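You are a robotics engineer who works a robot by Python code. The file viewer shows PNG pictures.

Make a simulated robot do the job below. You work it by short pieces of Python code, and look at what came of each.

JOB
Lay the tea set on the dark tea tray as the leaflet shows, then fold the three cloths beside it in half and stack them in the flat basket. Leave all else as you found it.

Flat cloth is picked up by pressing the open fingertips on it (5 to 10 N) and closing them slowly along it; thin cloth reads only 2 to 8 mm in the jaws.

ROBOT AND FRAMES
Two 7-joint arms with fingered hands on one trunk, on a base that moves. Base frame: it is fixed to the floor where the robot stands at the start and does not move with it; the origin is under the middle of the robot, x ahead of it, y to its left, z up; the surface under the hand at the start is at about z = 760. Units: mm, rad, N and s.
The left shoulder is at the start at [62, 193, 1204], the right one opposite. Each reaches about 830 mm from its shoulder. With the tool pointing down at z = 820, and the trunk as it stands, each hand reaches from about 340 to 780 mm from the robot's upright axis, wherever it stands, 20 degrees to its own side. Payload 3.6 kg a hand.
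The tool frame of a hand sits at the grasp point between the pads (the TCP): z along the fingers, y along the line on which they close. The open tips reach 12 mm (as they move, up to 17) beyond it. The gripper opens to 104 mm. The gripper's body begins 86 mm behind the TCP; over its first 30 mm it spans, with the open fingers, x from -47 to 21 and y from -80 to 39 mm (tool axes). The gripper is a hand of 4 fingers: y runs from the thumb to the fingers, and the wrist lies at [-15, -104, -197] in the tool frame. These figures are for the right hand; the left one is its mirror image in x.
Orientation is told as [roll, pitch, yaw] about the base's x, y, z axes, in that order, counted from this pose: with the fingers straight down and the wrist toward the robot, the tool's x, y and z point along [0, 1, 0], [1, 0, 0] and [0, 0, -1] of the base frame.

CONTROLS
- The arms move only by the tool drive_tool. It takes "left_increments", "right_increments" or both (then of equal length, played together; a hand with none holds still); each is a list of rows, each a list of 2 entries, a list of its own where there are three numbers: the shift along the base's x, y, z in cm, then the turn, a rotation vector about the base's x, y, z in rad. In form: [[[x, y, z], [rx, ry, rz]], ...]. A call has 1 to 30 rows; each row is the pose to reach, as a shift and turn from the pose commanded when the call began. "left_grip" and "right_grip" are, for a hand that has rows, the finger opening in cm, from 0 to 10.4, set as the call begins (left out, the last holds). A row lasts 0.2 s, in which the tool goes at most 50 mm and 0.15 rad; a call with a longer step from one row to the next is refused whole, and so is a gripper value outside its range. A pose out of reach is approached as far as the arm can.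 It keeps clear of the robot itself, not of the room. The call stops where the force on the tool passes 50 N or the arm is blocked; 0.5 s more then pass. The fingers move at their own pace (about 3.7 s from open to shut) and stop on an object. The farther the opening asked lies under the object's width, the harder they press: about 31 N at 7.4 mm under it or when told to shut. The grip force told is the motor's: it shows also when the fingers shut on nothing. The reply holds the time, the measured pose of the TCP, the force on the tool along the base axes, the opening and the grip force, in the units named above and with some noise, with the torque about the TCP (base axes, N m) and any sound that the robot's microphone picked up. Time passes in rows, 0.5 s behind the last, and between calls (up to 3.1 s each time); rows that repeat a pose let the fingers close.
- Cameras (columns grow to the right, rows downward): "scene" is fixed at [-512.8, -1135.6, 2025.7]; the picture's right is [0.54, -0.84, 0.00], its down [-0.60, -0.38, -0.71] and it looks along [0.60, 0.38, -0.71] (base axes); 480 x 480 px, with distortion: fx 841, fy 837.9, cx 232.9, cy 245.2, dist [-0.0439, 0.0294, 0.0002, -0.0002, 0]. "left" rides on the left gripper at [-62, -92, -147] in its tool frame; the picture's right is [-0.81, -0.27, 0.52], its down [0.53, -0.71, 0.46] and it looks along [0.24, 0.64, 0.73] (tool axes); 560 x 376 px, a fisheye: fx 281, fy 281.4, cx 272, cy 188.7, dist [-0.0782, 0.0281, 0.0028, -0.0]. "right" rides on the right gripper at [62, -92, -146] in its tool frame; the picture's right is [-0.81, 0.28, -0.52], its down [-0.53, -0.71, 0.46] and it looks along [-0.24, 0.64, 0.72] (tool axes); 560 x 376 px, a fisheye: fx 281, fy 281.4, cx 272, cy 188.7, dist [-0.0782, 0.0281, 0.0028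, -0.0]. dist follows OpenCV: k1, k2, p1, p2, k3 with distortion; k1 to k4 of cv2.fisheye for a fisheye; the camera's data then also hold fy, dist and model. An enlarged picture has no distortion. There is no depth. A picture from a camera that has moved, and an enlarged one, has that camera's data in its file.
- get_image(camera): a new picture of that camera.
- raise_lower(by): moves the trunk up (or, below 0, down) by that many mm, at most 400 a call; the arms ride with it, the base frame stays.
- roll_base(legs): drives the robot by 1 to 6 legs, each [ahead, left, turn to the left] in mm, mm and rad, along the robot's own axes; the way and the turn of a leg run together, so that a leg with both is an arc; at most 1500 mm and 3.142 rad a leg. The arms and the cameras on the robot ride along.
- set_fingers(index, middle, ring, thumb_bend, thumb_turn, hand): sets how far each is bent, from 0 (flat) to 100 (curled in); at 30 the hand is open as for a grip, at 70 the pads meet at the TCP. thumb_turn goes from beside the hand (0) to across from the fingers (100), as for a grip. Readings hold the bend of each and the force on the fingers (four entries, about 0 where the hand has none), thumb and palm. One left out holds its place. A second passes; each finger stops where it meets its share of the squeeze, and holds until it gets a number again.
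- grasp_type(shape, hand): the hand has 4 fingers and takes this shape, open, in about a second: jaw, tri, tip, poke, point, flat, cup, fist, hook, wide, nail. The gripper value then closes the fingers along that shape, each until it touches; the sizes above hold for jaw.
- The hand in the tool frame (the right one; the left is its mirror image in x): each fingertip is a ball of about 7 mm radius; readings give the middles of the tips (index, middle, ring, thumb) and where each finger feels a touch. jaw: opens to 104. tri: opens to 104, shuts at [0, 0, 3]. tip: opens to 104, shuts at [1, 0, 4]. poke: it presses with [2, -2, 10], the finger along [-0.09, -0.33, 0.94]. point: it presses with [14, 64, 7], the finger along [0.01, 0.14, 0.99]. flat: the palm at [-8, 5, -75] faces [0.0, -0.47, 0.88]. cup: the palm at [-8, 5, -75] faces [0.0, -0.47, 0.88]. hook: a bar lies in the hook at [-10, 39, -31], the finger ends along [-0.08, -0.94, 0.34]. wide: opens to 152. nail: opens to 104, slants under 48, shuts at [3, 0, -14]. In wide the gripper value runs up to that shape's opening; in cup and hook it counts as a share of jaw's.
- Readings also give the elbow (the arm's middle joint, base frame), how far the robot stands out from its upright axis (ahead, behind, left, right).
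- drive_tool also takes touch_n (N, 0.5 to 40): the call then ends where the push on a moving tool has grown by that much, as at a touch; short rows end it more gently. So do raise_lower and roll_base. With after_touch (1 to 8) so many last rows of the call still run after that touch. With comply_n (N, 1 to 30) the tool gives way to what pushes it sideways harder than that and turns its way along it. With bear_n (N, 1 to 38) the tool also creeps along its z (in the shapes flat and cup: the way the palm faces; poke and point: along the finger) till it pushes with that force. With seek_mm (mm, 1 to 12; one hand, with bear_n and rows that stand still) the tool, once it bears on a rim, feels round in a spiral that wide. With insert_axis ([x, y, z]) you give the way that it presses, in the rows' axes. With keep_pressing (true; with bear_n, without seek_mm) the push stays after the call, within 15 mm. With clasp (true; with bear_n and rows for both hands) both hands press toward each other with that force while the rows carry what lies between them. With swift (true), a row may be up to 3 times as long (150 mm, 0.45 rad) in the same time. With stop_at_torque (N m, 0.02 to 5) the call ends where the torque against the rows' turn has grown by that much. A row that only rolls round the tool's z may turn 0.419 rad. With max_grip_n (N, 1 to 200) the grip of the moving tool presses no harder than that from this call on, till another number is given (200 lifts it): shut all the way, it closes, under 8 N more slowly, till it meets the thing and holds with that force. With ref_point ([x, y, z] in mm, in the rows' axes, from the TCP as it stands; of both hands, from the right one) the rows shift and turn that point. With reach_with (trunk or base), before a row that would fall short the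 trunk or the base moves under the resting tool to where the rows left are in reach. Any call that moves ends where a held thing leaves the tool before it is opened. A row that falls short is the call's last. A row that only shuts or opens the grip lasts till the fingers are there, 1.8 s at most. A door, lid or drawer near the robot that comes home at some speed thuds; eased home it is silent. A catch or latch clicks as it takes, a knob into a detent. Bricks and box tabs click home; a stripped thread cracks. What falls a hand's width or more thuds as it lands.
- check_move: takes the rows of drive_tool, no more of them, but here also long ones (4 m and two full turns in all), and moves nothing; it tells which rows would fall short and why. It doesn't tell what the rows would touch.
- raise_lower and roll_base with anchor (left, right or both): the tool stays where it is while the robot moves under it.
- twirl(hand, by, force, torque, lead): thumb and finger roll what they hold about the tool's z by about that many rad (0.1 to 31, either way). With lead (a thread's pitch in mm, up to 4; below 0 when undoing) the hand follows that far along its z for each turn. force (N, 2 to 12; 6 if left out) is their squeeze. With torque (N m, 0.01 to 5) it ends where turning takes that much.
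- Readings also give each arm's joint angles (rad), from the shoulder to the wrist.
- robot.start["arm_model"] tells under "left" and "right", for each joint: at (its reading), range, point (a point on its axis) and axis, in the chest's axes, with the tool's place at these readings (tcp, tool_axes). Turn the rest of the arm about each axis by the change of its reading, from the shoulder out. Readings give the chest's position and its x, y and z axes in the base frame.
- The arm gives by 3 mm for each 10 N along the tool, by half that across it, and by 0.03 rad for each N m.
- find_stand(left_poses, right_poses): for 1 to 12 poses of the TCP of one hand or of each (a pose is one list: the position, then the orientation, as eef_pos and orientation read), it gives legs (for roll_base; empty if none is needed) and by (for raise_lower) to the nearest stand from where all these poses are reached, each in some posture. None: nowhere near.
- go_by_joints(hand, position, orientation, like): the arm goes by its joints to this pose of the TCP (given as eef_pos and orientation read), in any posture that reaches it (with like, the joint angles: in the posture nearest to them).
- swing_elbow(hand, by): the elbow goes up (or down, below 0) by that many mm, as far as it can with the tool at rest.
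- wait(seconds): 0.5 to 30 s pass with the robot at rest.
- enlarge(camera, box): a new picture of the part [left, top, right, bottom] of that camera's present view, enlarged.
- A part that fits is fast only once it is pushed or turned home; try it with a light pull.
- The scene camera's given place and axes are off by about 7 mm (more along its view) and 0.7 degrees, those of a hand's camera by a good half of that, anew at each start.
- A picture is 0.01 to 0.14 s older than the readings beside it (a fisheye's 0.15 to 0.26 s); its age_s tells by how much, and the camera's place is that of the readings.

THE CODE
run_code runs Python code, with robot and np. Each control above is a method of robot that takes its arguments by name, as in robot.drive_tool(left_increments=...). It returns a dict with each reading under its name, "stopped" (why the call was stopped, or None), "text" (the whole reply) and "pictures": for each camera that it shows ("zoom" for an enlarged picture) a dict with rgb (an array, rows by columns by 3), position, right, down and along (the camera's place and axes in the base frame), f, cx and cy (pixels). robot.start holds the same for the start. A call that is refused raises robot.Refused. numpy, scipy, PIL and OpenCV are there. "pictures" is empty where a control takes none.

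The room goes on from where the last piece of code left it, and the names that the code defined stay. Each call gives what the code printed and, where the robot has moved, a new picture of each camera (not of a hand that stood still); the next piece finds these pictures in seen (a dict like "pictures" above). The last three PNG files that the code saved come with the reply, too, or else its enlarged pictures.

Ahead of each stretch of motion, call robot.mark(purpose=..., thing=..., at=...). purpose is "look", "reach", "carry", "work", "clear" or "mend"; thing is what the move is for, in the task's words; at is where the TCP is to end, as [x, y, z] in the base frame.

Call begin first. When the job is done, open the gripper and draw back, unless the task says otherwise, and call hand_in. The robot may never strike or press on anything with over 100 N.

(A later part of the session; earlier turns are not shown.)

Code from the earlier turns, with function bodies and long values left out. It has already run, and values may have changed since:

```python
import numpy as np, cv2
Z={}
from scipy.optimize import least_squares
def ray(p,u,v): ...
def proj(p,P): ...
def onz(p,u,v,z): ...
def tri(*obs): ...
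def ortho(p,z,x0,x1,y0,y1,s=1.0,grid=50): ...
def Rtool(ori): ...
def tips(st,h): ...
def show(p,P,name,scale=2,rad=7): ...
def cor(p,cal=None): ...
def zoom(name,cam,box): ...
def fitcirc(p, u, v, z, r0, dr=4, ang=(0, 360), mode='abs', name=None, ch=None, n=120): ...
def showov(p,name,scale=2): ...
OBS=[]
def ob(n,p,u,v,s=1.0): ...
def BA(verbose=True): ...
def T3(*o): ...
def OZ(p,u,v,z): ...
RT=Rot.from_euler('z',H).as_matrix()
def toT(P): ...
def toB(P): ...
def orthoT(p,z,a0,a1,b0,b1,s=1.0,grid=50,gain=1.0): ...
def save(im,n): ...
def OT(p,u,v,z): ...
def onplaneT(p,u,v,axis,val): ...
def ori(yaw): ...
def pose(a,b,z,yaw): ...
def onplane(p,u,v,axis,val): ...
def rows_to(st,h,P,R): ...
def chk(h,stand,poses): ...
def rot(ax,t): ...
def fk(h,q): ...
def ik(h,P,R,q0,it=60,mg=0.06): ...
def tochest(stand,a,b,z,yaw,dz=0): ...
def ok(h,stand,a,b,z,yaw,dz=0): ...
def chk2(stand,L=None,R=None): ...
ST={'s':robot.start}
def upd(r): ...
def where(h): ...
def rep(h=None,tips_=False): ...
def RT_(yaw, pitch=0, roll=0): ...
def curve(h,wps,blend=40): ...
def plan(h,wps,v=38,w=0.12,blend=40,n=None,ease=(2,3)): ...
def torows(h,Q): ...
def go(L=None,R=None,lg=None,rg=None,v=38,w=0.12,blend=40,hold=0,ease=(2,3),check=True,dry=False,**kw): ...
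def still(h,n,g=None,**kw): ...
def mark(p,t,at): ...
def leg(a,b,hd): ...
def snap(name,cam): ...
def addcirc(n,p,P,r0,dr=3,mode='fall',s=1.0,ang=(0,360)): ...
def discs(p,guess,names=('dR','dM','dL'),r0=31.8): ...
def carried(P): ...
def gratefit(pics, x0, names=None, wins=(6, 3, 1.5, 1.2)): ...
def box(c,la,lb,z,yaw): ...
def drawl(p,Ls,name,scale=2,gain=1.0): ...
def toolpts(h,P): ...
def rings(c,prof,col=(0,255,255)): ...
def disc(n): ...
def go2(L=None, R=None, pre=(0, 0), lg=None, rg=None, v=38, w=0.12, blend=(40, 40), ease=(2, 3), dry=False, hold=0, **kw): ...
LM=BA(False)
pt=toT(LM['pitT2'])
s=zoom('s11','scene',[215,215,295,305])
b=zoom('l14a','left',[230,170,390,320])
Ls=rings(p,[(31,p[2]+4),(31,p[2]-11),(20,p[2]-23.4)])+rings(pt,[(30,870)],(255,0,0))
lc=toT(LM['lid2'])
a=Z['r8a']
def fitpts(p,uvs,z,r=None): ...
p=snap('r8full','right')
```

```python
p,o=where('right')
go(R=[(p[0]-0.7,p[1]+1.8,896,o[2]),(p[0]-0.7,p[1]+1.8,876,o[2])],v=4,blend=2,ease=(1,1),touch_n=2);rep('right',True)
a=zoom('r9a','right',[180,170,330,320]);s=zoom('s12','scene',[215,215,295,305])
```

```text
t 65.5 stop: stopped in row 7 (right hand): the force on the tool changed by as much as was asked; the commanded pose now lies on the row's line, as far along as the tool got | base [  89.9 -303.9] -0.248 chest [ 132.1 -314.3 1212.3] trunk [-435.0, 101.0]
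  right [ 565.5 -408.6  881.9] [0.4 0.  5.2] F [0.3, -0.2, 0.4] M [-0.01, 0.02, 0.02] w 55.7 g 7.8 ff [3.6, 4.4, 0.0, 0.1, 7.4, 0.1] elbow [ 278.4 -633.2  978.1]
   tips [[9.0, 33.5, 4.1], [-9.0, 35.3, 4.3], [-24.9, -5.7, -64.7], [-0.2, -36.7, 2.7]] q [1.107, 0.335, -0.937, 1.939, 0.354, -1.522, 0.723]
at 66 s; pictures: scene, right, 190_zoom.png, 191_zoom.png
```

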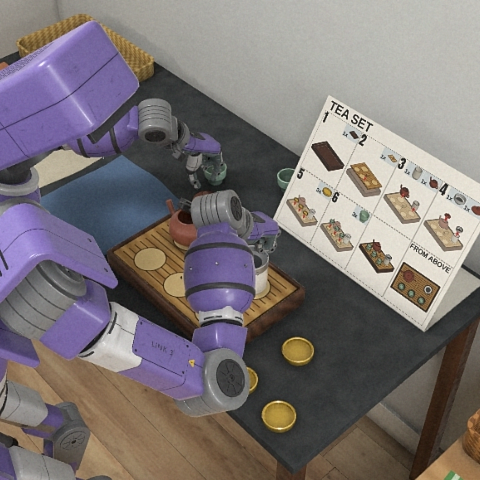

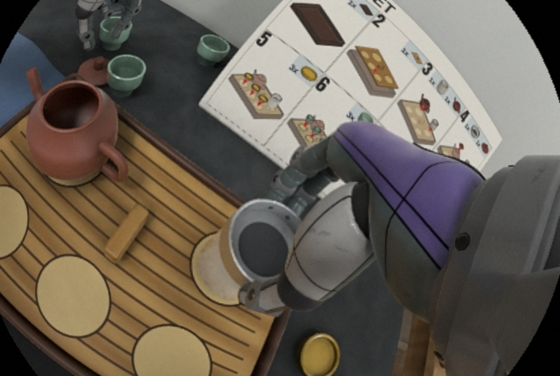

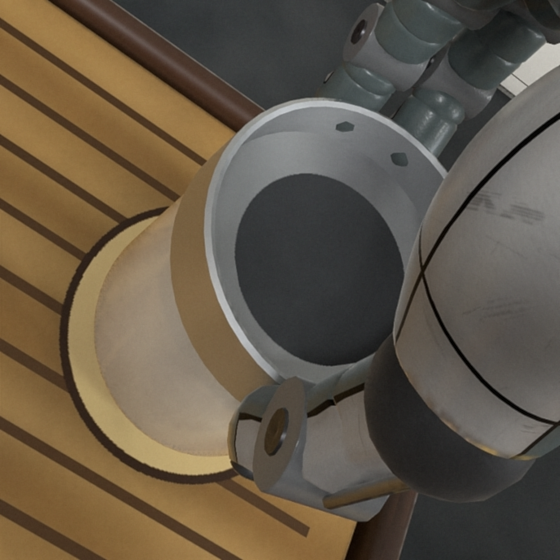

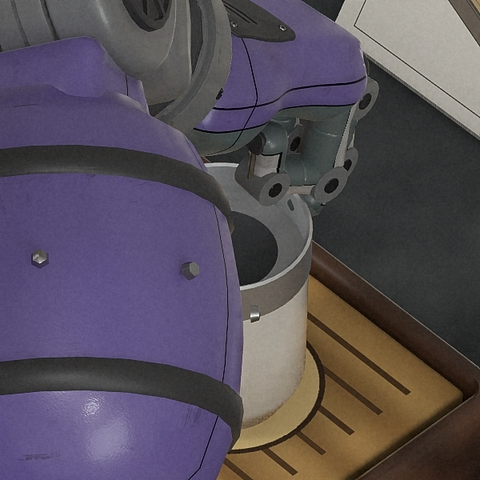

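```python
p,o=where('right');s1=toT(LM['sau1'])
mark('reach','first saucer',(s1[0],s1[1],774.5))
go2(R=[(p[0],p[1],925,o[2]),(s1[0],s1[1],915,25),(s1[0],s1[1],805,25)],pre=(0,4),blend=(40,[20,50]),rg=76,v=34);rep('right',True)
mark('mend','teapot lid',(682.5,-129.4,787.5))
go(L=[(682.5,-129.4,787.5,-5)],v=14,ease=(1,2));rep('left',True)
a=zoom('l15a','left',[230,170,390,320])
```

```text
t 69.8 stop: None | base [  89.9 -303.9] -0.248 chest [ 132.  -314.4 1213. ] trunk [-435.0, 101.0]
  right [ 541.2 -567.1  805. ] [-0.1 -0.3 25.3] F [0.0, -0.2, 0.2] M [0.01, 0.02, 0.01] w 76.6 g 0.1 ff [0.1, 0.0, 0.0, 0.1, 0.0, 0.1] elbow [ 181.5 -728.1  998. ]
   tips [[8.9, 44.5, 3.2], [-9.6, 44.9, 4.2], [-25.5, -6.4, -56.1], [0.3, -45.3, 2.8]] q [0.909, 0.742, -0.737, 1.789, 0.855, -0.998, -0.003]
t 70.9 stop: None | base [  89.9 -303.9] -0.248 chest [ 132.  -314.4 1213. ] trunk [-435.0, 101.0]
  left [ 682.7 -129.5  787.7] [-0.2  0.1 -5.3] F [-0.3, -0.1, 0.0] M [0.0, -0.04, 0.02] w 27.8 g 0.0 ff [0.0, 0.0, 0.0, 0.0, 0.0, 0.0] elbow [336.4  52.3 993. ]
   tips [[1.1, 20.6, 4.5], [9.3, -3.7, -47.6], [24.7, -7.1, -56.0], [0.4, -22.2, 3.1]] q [0.728, 0.791, -0.454, 1.686, 0.466, -1.068, 0.642]
at 71 s; pictures: scene, right, left, 197_zoom.png
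```

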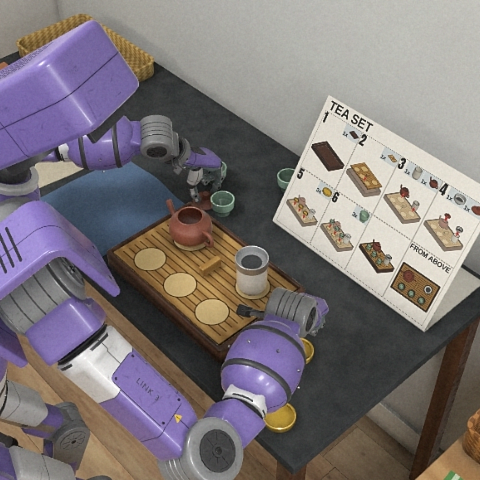

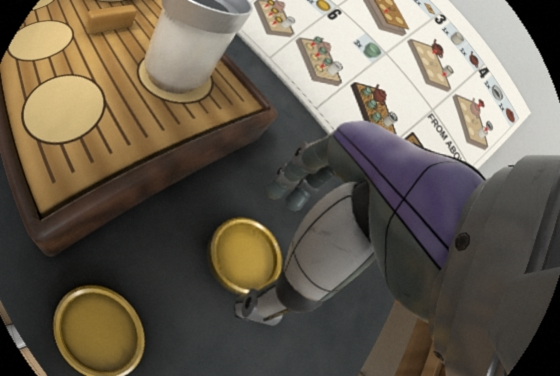

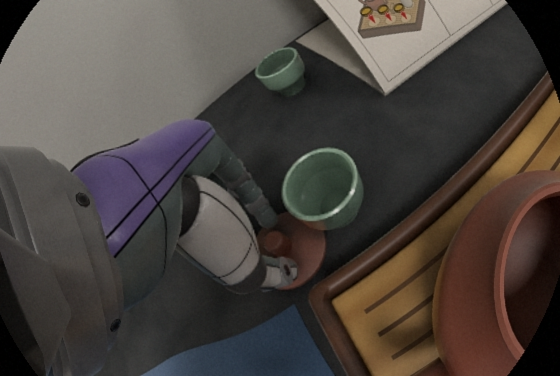

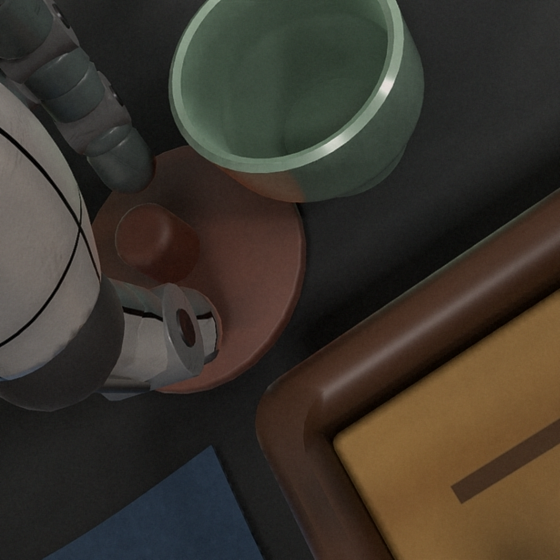

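```python
still('left',1,g=0,max_grip_n=5);rep('left',True);print(ST['s'].get('left_touch'))
a=zoom('l16a','left',[235,195,345,305]);s=zoom('s13','scene',[170,160,250,240])
```

```text
t 72.4 stop: None | base [  89.9 -303.9] -0.248 chest [ 132.  -314.4 1213. ] trunk [-435.0, 101.0]
  left [ 682.8 -129.4  787.8] [-0.2  0.  -5.3] F [-0.2, -0.2, -0.1] M [0.0, -0.04, 0.03] w 12.5 g 5.2 ff [4.6, 0.0, 0.0, 0.0, 4.6, 0.0] elbow [336.4  52.3 993. ]
   tips [[-1.5, 12.8, 3.6], [8.9, -3.7, -51.1], [25.6, -6.9, -58.2], [-0.2, -11.6, 2.6]] q [0.728, 0.791, -0.454, 1.686, 0.466, -1.068, 0.644]
[[-0.4, 7.4, 3.5], None, None, [-0.4, -6.7, 3.3]]
at 72 s; pictures: scene, left, 200_zoom.png, 201_zoom.png
```

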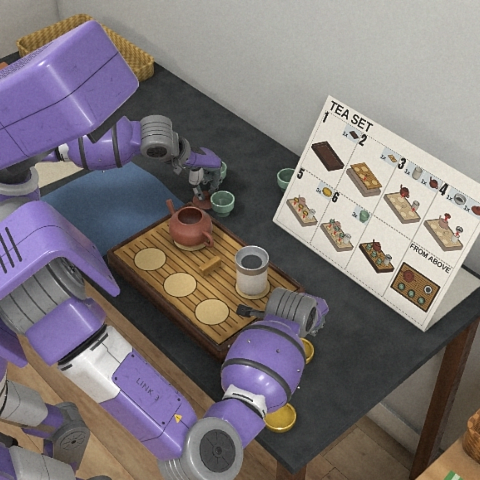

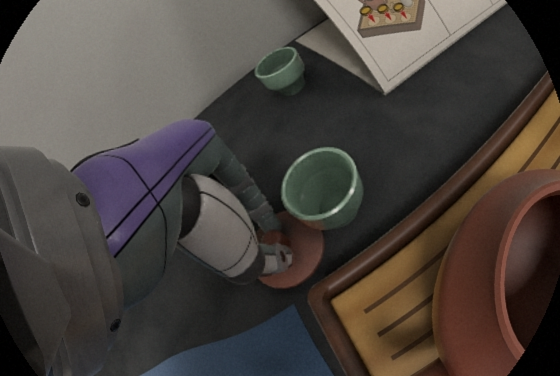

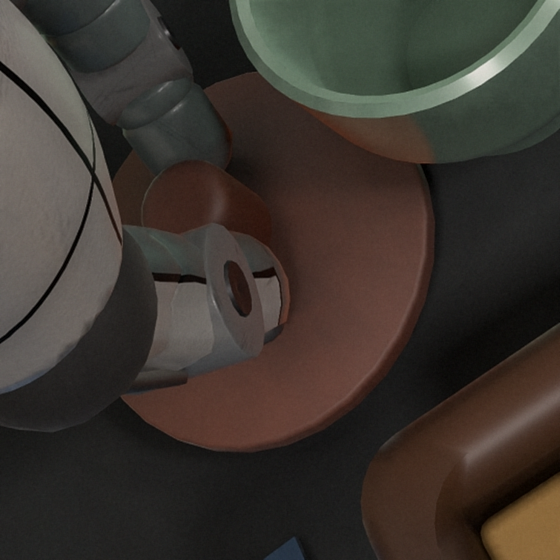

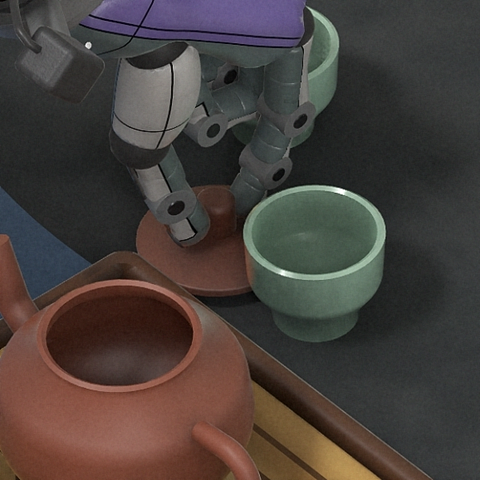

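```python
go(L=[(682.5,-128.5,790.5,-5),(680,-113,792,-5),(679,-111,822,-5)],v=9,blend=[2,5],ease=(2,2),hold=2);rep('left',True);print(ST['s'].get('left_touch'))
a=zoom('l17a','left',[235,195,345,305]);s=zoom('s14','scene',[165,145,245,225])
```

```text
t 74.4 stop: None | base [  89.9 -303.9] -0.248 chest [ 132.1 -314.3 1213. ] trunk [-435.0, 101.0]
  left [ 678.7 -111.7  821.8] [-0.2  0.  -4.8] F [0.1, 0.1, -0.2] M [-0.01, 0.02, -0.01] w 11.9 g 5.0 ff [4.6, 0.0, 0.0, 0.0, 4.6, 0.0] elbow [ 334.2   71.4 1010. ]
   tips [[-1.5, 12.8, 3.6], [7.3, -1.9, -57.2], [25.0, -4.9, -65.3], [-0.2, -11.6, 2.6]] q [0.714, 0.869, -0.401, 1.775, 0.538, -1.127, 0.648]
[[0.2, 7.8, 4.3], None, None, [-0.2, -6.4, 3.4]]
at 74 s; pictures: scene, left, 205_zoom.png, 206_zoom.png
```

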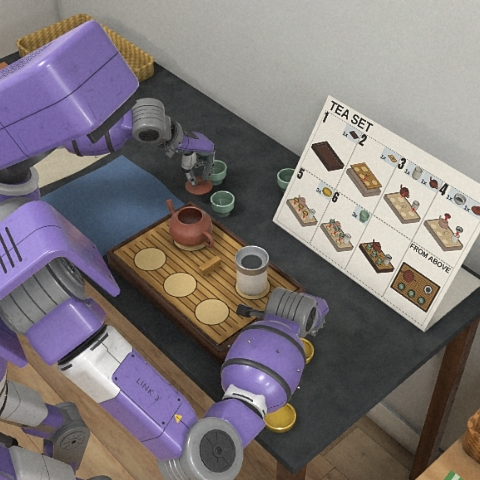

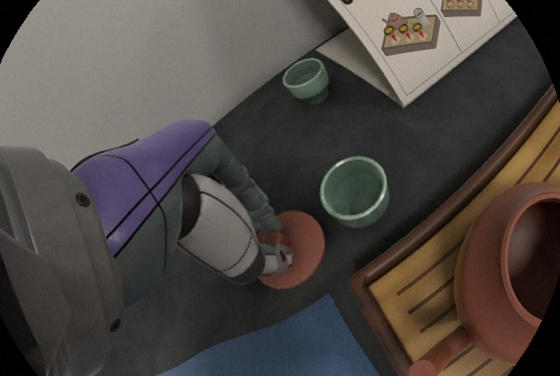

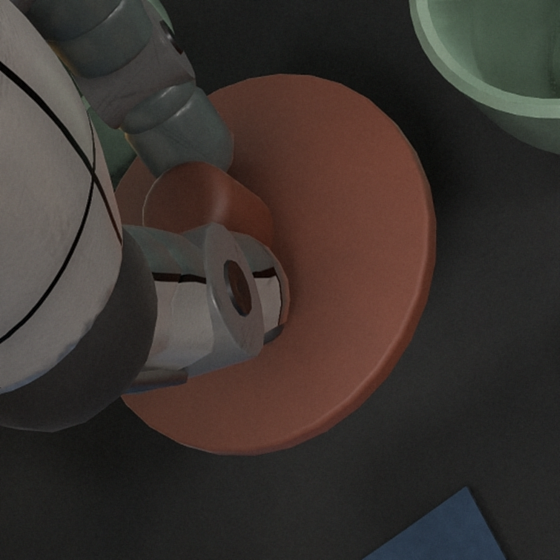

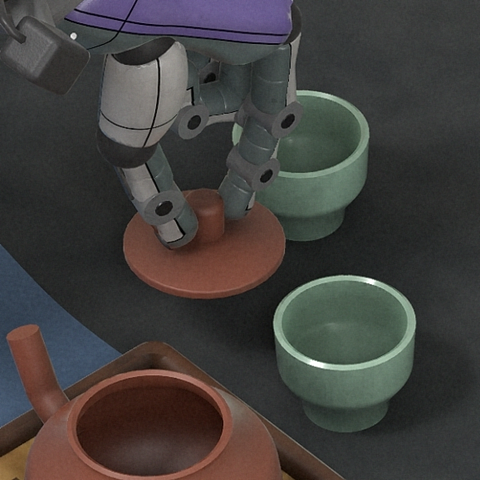

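```python
pt=toT(LM['potT2'])
mark('carry','teapot lid',(pt[0],pt[1],884))
go(L=[(672,-118,908,-10),(pt[0],pt[1],908,-35),(pt[0],pt[1],896,-35)],v=24,w=0.09,blend=[55,8],ease=(3,3));rep('left',True);print(ST['s'].get('left_touch'))
a=zoom('l18a','left',[225,180,375,330]);s=zoom('s15','scene',[150,170,230,250])
p,o=where('left')
Ls=rings(p,[(30,p[2]-16.5)])+rings(pt,[(27.5,pt[2]),(44.5,843)],(255,0,0))
drawl(a,Ls,'a.png');drawl(s,Ls,'b.png')
```

```text
t 77.5 stop: None | base [  89.9 -303.9] -0.248 chest [ 132.1 -314.3 1213. ] trunk [-435.0, 101.0]
  left [ 562.  -225.4  896.4] [  0.3   0.  -35.1] F [-0.1, -0.1, -0.7] M [-0.02, -0.03, 0.02] w 11.9 g 5.5 ff [4.4, 0.0, 0.0, 0.0, 4.6, 0.0] elbow [ 334.8   84.1 1024. ]
   tips [[-1.5, 12.8, 3.6], [7.3, -1.9, -57.2], [25.0, -4.9, -65.3], [-0.2, -11.6, 2.6]] q [0.726, 0.934, -0.468, 2.26, 0.724, -1.292, 0.48]
[[0.7, 8.5, 4.5], None, None, [0.1, -6.3, 2.7]]
at 77 s; pictures: scene, left, a.png, b.png
```

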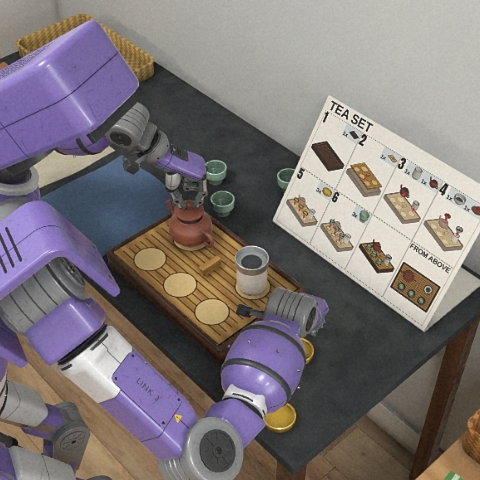

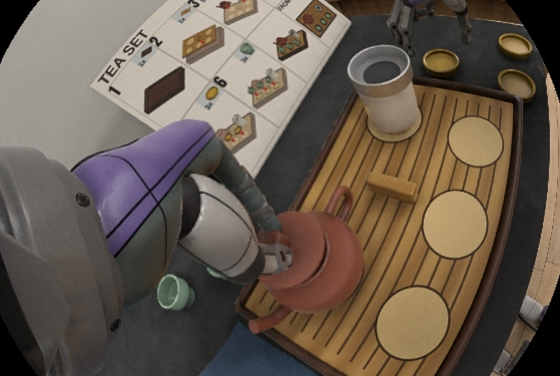

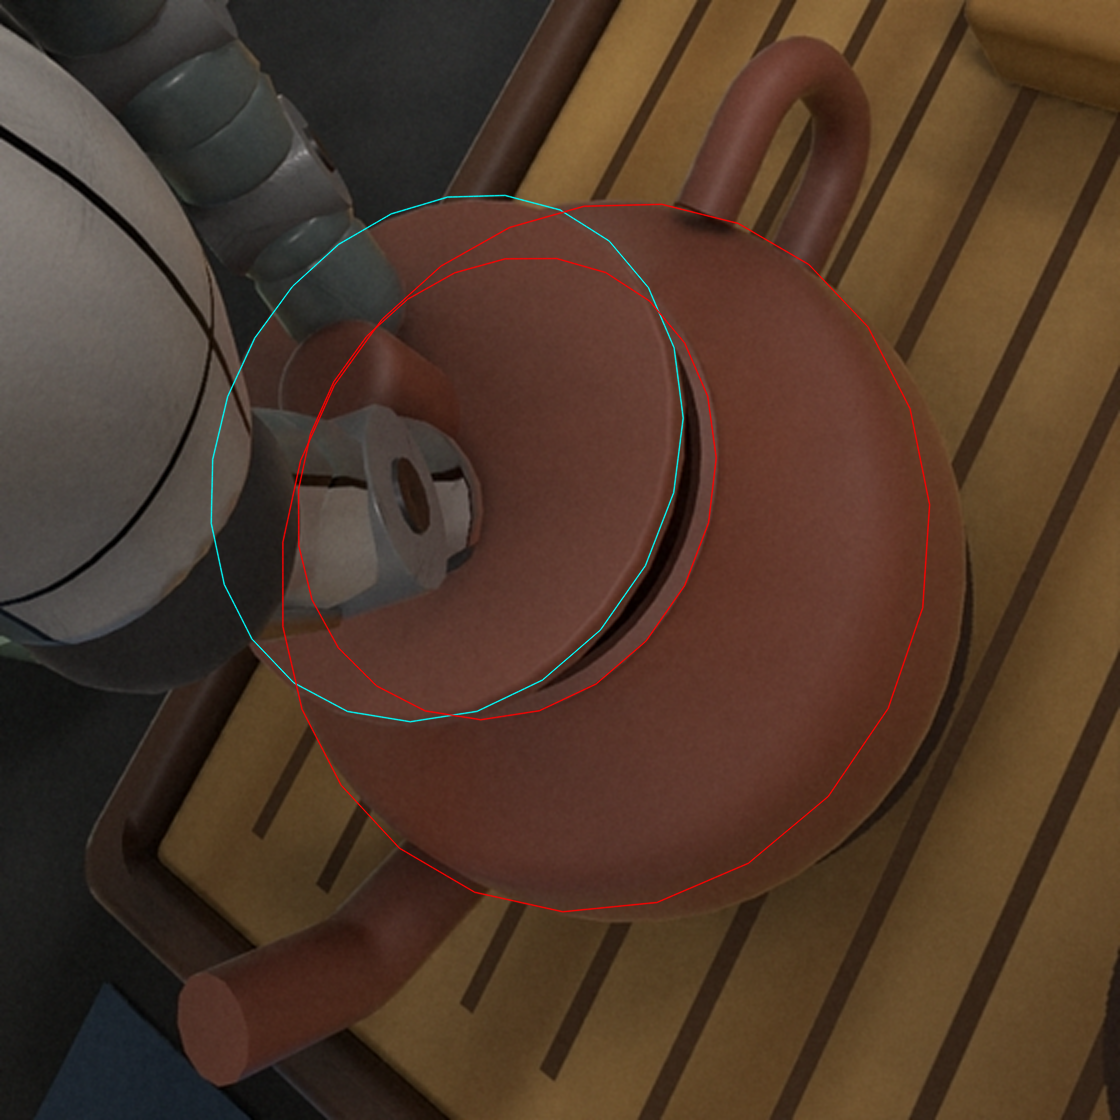

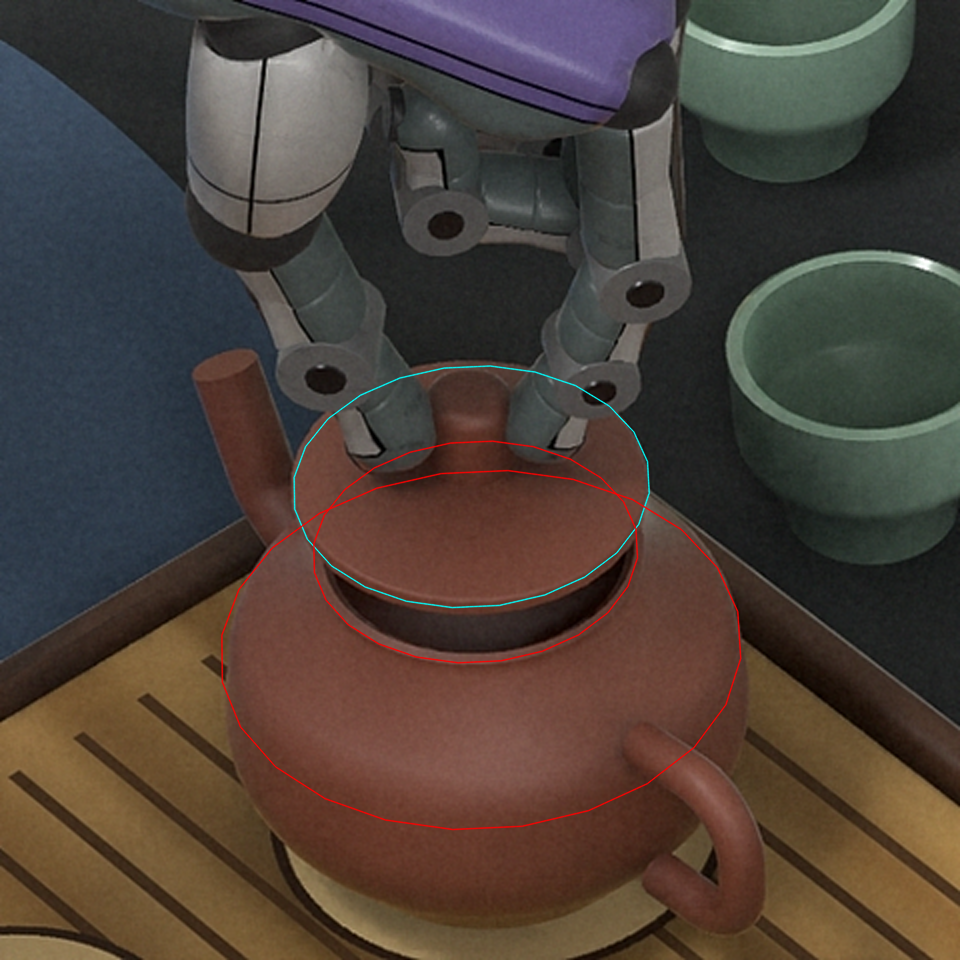

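```python
p,o=where('left')
go(L=[(p[0]-0.6,p[1]-0.9,893,o[2]),(p[0]-0.6,p[1]-0.9,879,o[2])],v=3,blend=1.5,ease=(1,1),touch_n=2);rep('left',True)
s=zoom('s16','scene',[150,170,230,250]);a=zoom('r10a','right',[190,195,310,315])
print(addcirc('sau1',a,LM['sau1'],30,s=1))
```

```text
t 79.4 stop: stopped in row 7 (left hand): the force on the tool changed by as much as was asked; the commanded pose now lies on the row's line, as far along as the tool got | base [  89.9 -303.9] -0.248 chest [ 132.  -314.4 1213. ] trunk [-436.0, 101.0]
  left [ 561.4 -226.2  883.4] [  0.3   0.  -35.1] F [0.0, -0.1, 0.6] M [0.0, -0.02, 0.02] w 11.9 g 4.9 ff [5.0, 0.1, 0.1, 0.0, 4.8, 0.0] elbow [ 329.9   82.7 1020. ]
   tips [[-1.5, 12.8, 3.6], [7.3, -1.9, -57.2], [25.0, -4.9, -65.3], [-0.2, -11.6, 2.6]] q [0.7, 0.925, -0.48, 2.243, 0.693, -1.262, 0.475]
sau1 c [ 366.9 -693.8] z 773.6339556232996 r 29.6 res 0.33 px [287.5 254.1]
(array([ 541.6, -568.1,  773.6]), np.float64(29.613193671599717))
at 79 s; pictures: scene, left, 215_zoom.png, 216_zoom.png
```

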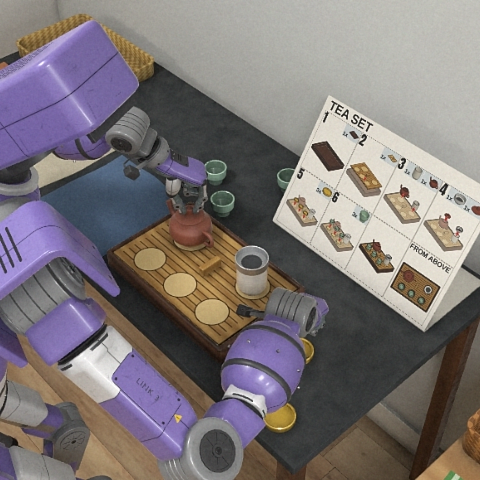

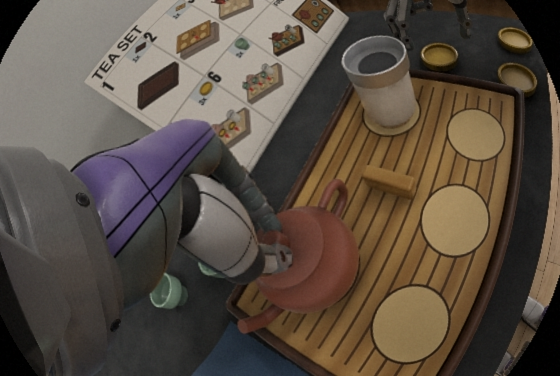

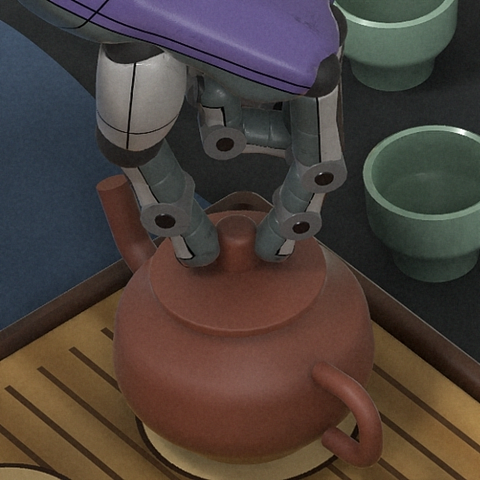

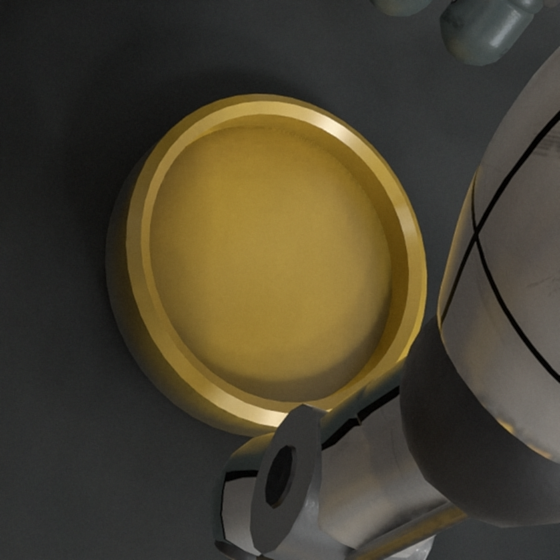

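```python
p,o=where('left');cA=toT(LM['cupA'])
mark('clear','teapot lid',(cA[0],cA[1],830))
go2(L=[(p[0],p[1],920,o[2]),(cA[0],cA[1],905,-20),(cA[0],cA[1],830,-20)],pre=(3,0),blend=([15,50],40),lg=74,v=34);rep('left')
r=upd(robot.grasp_type(shape='tri',hand='left'))
mark('reach','first saucer',(541.8,-567.5,774.5))
go(R=[(541.8,-567.5,771,25)],v=5,ease=(1,1),touch_n=1.5);rep('right',True)
```

```text
t 84.1 stop: None | base [  89.9 -303.9] -0.248 chest [ 132.  -314.3 1213. ] trunk [-436.0, 101.0]
  left [747.8 -83.2 829.3] [ -0.2   0.1 -19.9] F [-0.1, -0.2, 0.0] M [0.01, -0.02, 0.02] w 75.4 g 0.0 ff [0.0, 0.0, 0.1, 0.0, 0.0, 0.0] elbow [ 378.5   50.7 1026. ]
t 87.6 stop: stopped in row 8 (right hand): the force on the tool changed by as much as was asked; the commanded pose now lies on the row's line, as far along as the tool got | base [  89.9 -303.9] -0.248 chest [ 132.  -314.3 1213. ] trunk [-436.0, 101.0]
  right [ 542.  -567.   772.5] [-0.1 -0.4 25.2] F [0.1, 0.0, 0.8] M [0.0, 0.05, 0.02] w 76.6 g 0.0 ff [0.0, 0.4, 0.0, 0.0, 0.1, 0.0] elbow [ 178.8 -718.4  988. ]
   tips [[8.9, 44.5, 3.2], [-9.6, 44.9, 4.2], [-25.5, -6.4, -56.1], [0.3, -45.3, 2.8]] q [0.878, 0.709, -0.756, 1.709, 0.834, -0.923, -0.047]
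at 88 s; pictures: scene, right, left
```

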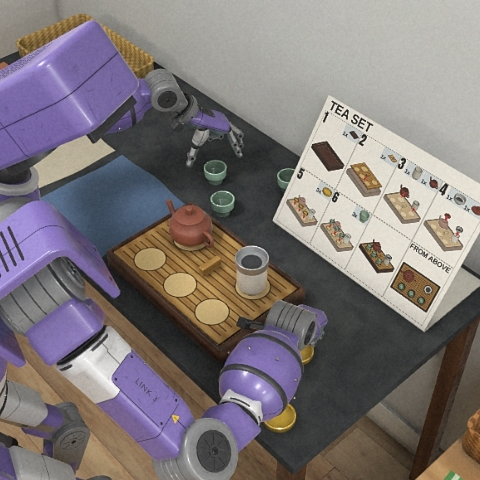

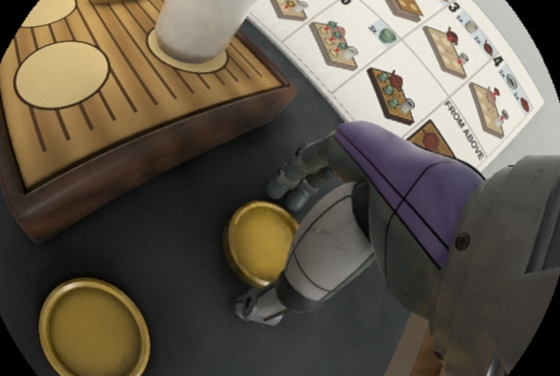

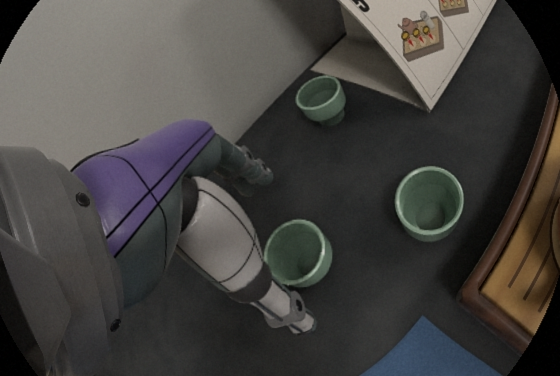

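```python
upd(robot.drive_tool(right_increments=[[[0,0,0.08],[0,0,0]]]*5,right_grip=0,max_grip_n=8));rep('right',True);print(ST['s'].get('right_touch'))
a=zoom('r11a','right',[200,180,320,300])
```

```text
t 92.0 stop: None | base [  89.9 -303.9] -0.248 chest [ 132.  -314.4 1213. ] trunk [-436.0, 101.0]
  right [ 541.9 -567.4  773.2] [-0.1 -0.4 25.2] F [0.4, -0.3, 0.5] M [0.01, 0.05, 0.02] w 52.8 g 8.1 ff [2.9, 4.7, 0.1, 0.0, 7.6, 0.1] elbow [ 179.1 -719.4  988. ]
   tips [[9.2, 34.2, 4.4], [-9.0, 32.6, 4.0], [-25.7, -5.7, -63.7], [0.5, -34.3, 3.1]] q [0.88, 0.71, -0.754, 1.71, 0.834, -0.925, -0.045]
[[7.6, 29.1, 4.8], [-8.0, 27.5, 4.5], None, [-0.9, -30.4, 2.4]]
at 92 s; pictures: scene, right, 225_zoom.png
```

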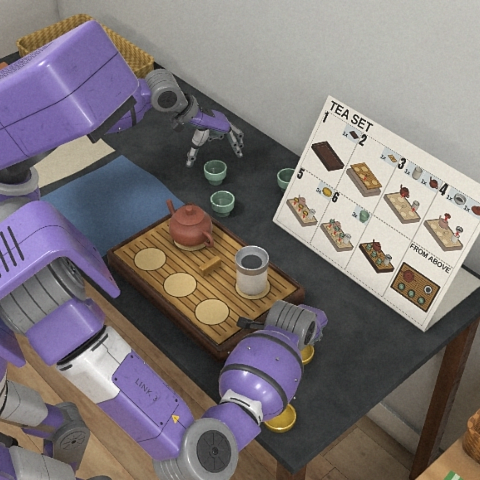

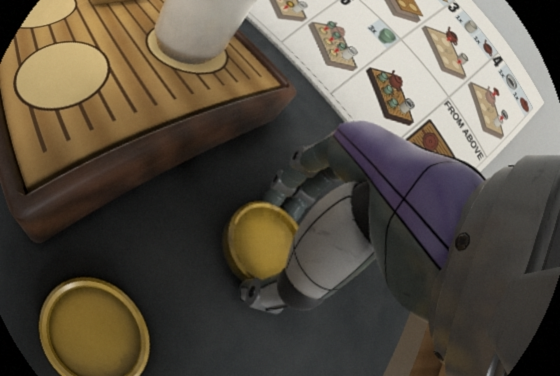

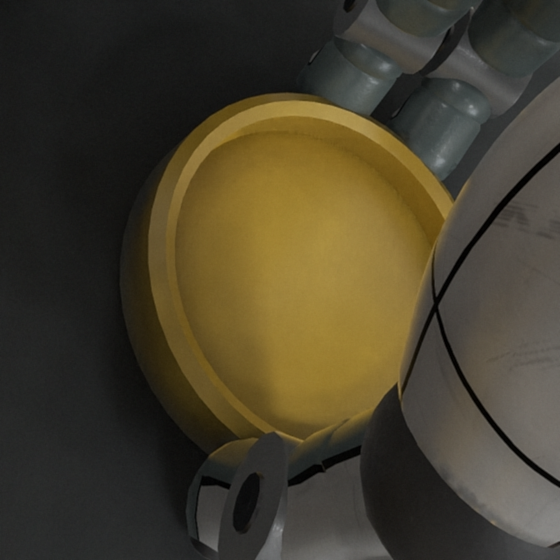

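```python
dL,dM,dR=disc('dL'),disc('dM'),disc('dR')
mark('carry','first saucer',(dL[0],dL[1],814))
go(R=[(538,-566,838,28),(456,-480,838,48),(dL[0],dL[1],838,70),(dL[0],dL[1],822,70)],blend=[35,60,12],v=32,w=0.11,ease=(3,3));rep('right',True);print(ST['s'].get('right_touch'))
def saucer_check(name,d,zrim):
    a=zoom(name,'right',[190,170,330,320]);p,o=where('right')
    drawl(a,rings(p,[(29.6,zrim)])+rings(d,[(31.9,802.7)],(255,0,0)),'a.png')
saucer_check('r12a',dL,where('right')[0][2])
```

```text
t 96.3 stop: None | base [  89.9 -303.9] -0.248 chest [ 132.  -314.4 1213. ] trunk [-436.0, 101.0]
  right [ 461.6 -218.6  821.6] [ 0.1  0.4 69.8] F [0.1, 0.1, -0.1] M [-0.04, 0.02, 0.0] w 52.8 g 8.3 ff [3.0, 4.5, 0.0, 0.0, 7.6, 0.1] elbow [ 286.1 -557.3  956. ]
   tips [[9.2, 34.2, 4.4], [-9.0, 32.6, 4.0], [-25.3, -5.4, -64.9], [0.5, -34.3, 3.1]] q [1.052, 0.103, -1.173, 1.761, 0.74, -1.243, -0.166]
[[7.9, 28.5, 5.1], [-7.7, 27.9, 4.3], None, [0.2, -30.8, 3.1]]
at 97 s; pictures: scene, right, a.png
```

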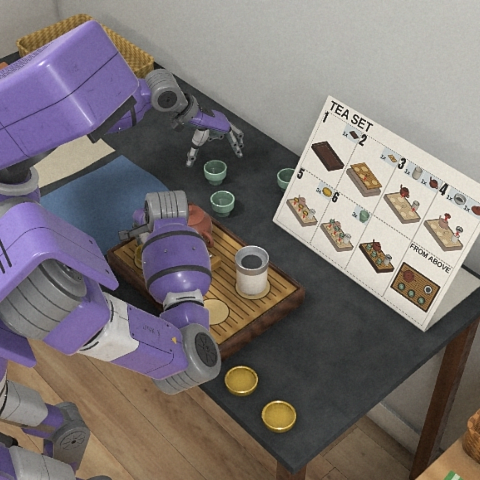

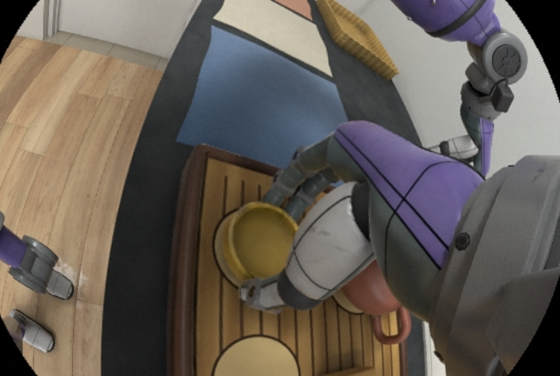

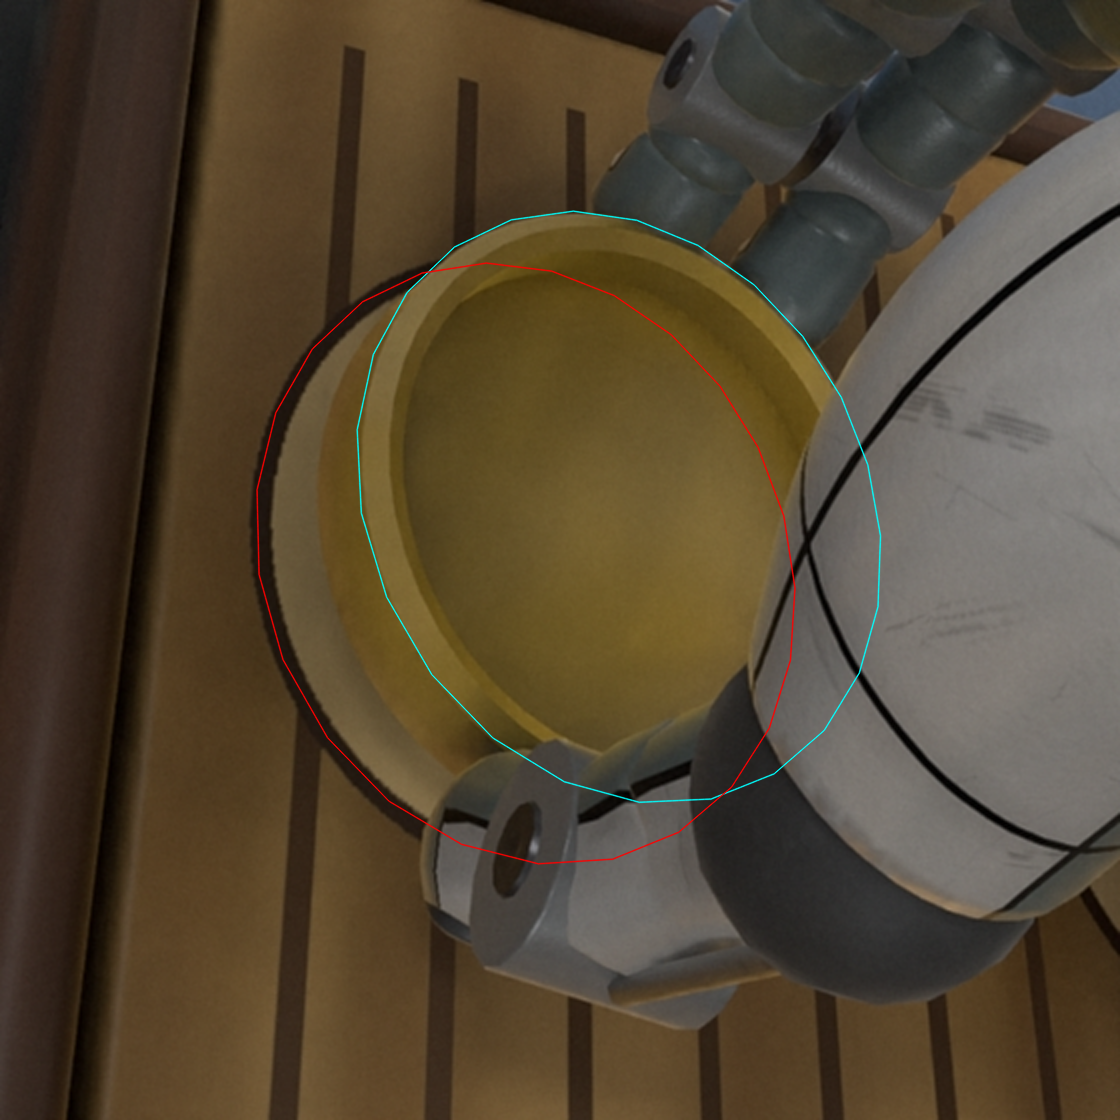

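```python
p,o=where('right')
go(R=[(p[0]+0.8,p[1],810,o[2])],v=3.5,ease=(1,1),touch_n=2);rep('right')
p,o=where('right');s2=toT(LM['sau2'])
assert ST['s']['stopped'] and p[2]<817
mark('reach','second saucer',(s2[0],s2[1],773.3))
go2(R=[(p[0],p[1],842,o[2]),(440,-430,842,45),(s2[0],s2[1],838,18),(s2[0],s2[1],790,15)],pre=(0,3),blend=(40,[12,80,25]),rg=74,v=36);rep('right',True)
a=zoom('r13a','right',[190,190,320,320]);print(addcirc('tmp',a,LM['sau2'],29.6,s=1),s2);OBS.pop()
```

```text
t 100.2 stop: stopped in row 4 (right hand): the force on the tool changed by as much as was asked; the commanded pose now lies on the row's line, as far along as the tool got | base [  89.9 -303.9] -0.248 chest [ 131.9 -314.4 1213. ] trunk [-436.0, 101.0]
  right [ 462.  -218.5  813.3] [-0.1 -0.2 69.8] F [-0.1, 0.1, 0.9] M [0.01, -0.02, -0.01] w 52.5 g 8.0 ff [3.2, 4.9, 0.1, 0.0, 7.8, 0.0] elbow [ 282.2 -558.3  953. ]
t 105.0 stop: None | base [  89.9 -303.9] -0.248 chest [ 131.9 -314.4 1213. ] trunk [-436.0, 101.0]
  right [ 417.1 -548.3  790.1] [ 0.2  0.3 15.2] F [0.3, 0.0, 0.5] M [-0.03, 0.07, 0.0] w 74.2 g 0.1 ff [0.0, 0.0, 0.0, 0.1, 0.0, 0.1] elbow [  76.9 -744.1 1003. ]
   tips [[9.2, 44.4, 4.2], [-9.0, 44.4, 4.2], [-25.1, -6.7, -55.2], [-0.6, -45.4, 3.4]] q [0.48, 0.918, -0.632, 2.22, 0.482, -1.0, 0.431]
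tmp c [ 252.1 -640.3] z 773.2352148053385 r 29.3 res 0.30 px [296.  226.4]
(array([ 416.5, -547.8,  773.2]), np.float64(29.3244170002666)) [ 417.4 -547.9  773.2]
at 105 s; pictures: scene, right, 235_zoom.png
```

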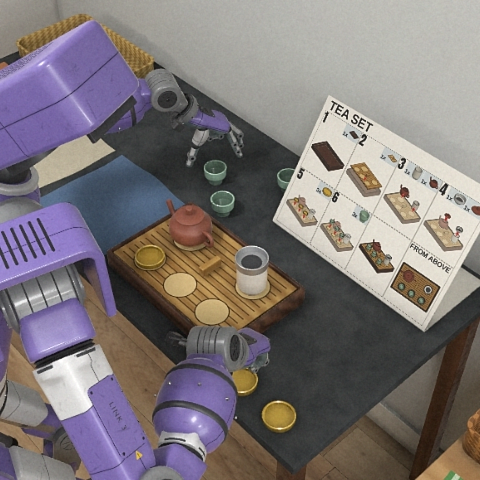

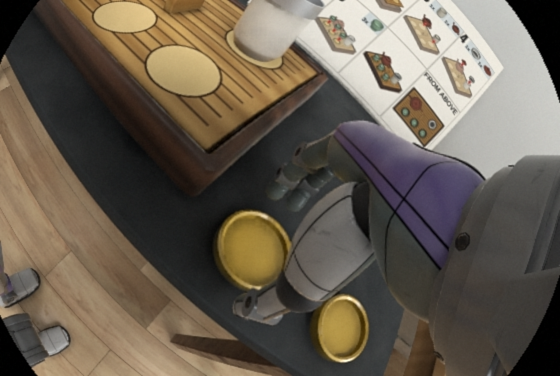

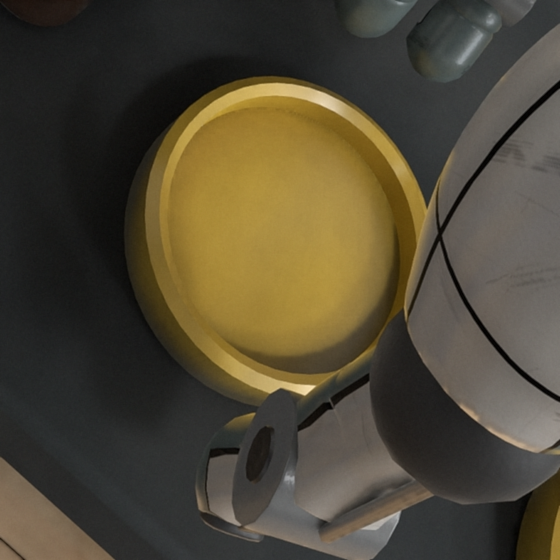

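```python
def grip_saucer(a,b,yaw):
    go(R=[(a,b,773.2,yaw)],v=8,ease=(1,2))
    still('right',1,g=0,max_grip_n=8);rep('right');t=ST['s'].get('right_touch');print(t)
    w=ST['s']['right_gripper_width'];assert 49<w<58 and t[0] and t[1] and t[3] and max(t[0][2],t[1][2],t[3][2])<6.8
grip_saucer(417.3,-547.8,15)
mark('carry','second saucer',(dM[0],dM[1],813))
go(R=[(418,-547.8,836,20),(445,-430,836,50),(dM[0]+.5,dM[1],836,70),(dM[0]+.5,dM[1],820,70)],blend=[25,60,12],v=32,w=0.11,ease=(3,3));rep('right');print(ST['s'].get('right_touch'))
saucer_check('r14a',dM,where('right')[0][2])
```

```text
t 110.2 stop: None | base [  89.9 -303.9] -0.248 chest [ 132.  -314.4 1213. ] trunk [-436.0, 101.0]
  right [ 417.9 -547.4  773. ] [ 0.  -0.3 14.8] F [0.4, -0.6, 0.9] M [0.04, 0.05, 0.03] w 52.5 g 7.9 ff [4.1, 3.6, 0.0, 0.0, 7.5, 0.1] elbow [  72.8 -736.9  996. ]
[[8.0, 27.6, 3.7], [-6.5, 28.0, 4.9], None, [1.4, -29.3, 2.6]]
t 113.5 stop: None | base [  89.9 -303.9] -0.248 chest [ 132.  -314.4 1213. ] trunk [-436.0, 101.0]
  right [ 463.1 -313.8  820. ] [ 0.1  0.3 70. ] F [0.3, -0.1, 0.3] M [-0.03, 0.05, 0.02] w 52.2 g 8.2 ff [4.4, 3.4, 0.0, 0.0, 8.1, 0.0] elbow [ 257.3 -631.9  963. ]
[[8.2, 28.2, 3.7], [-7.1, 27.8, 4.9], None, [0.9, -29.4, 2.8]]
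at 114 s; pictures: scene, right, a.png
```

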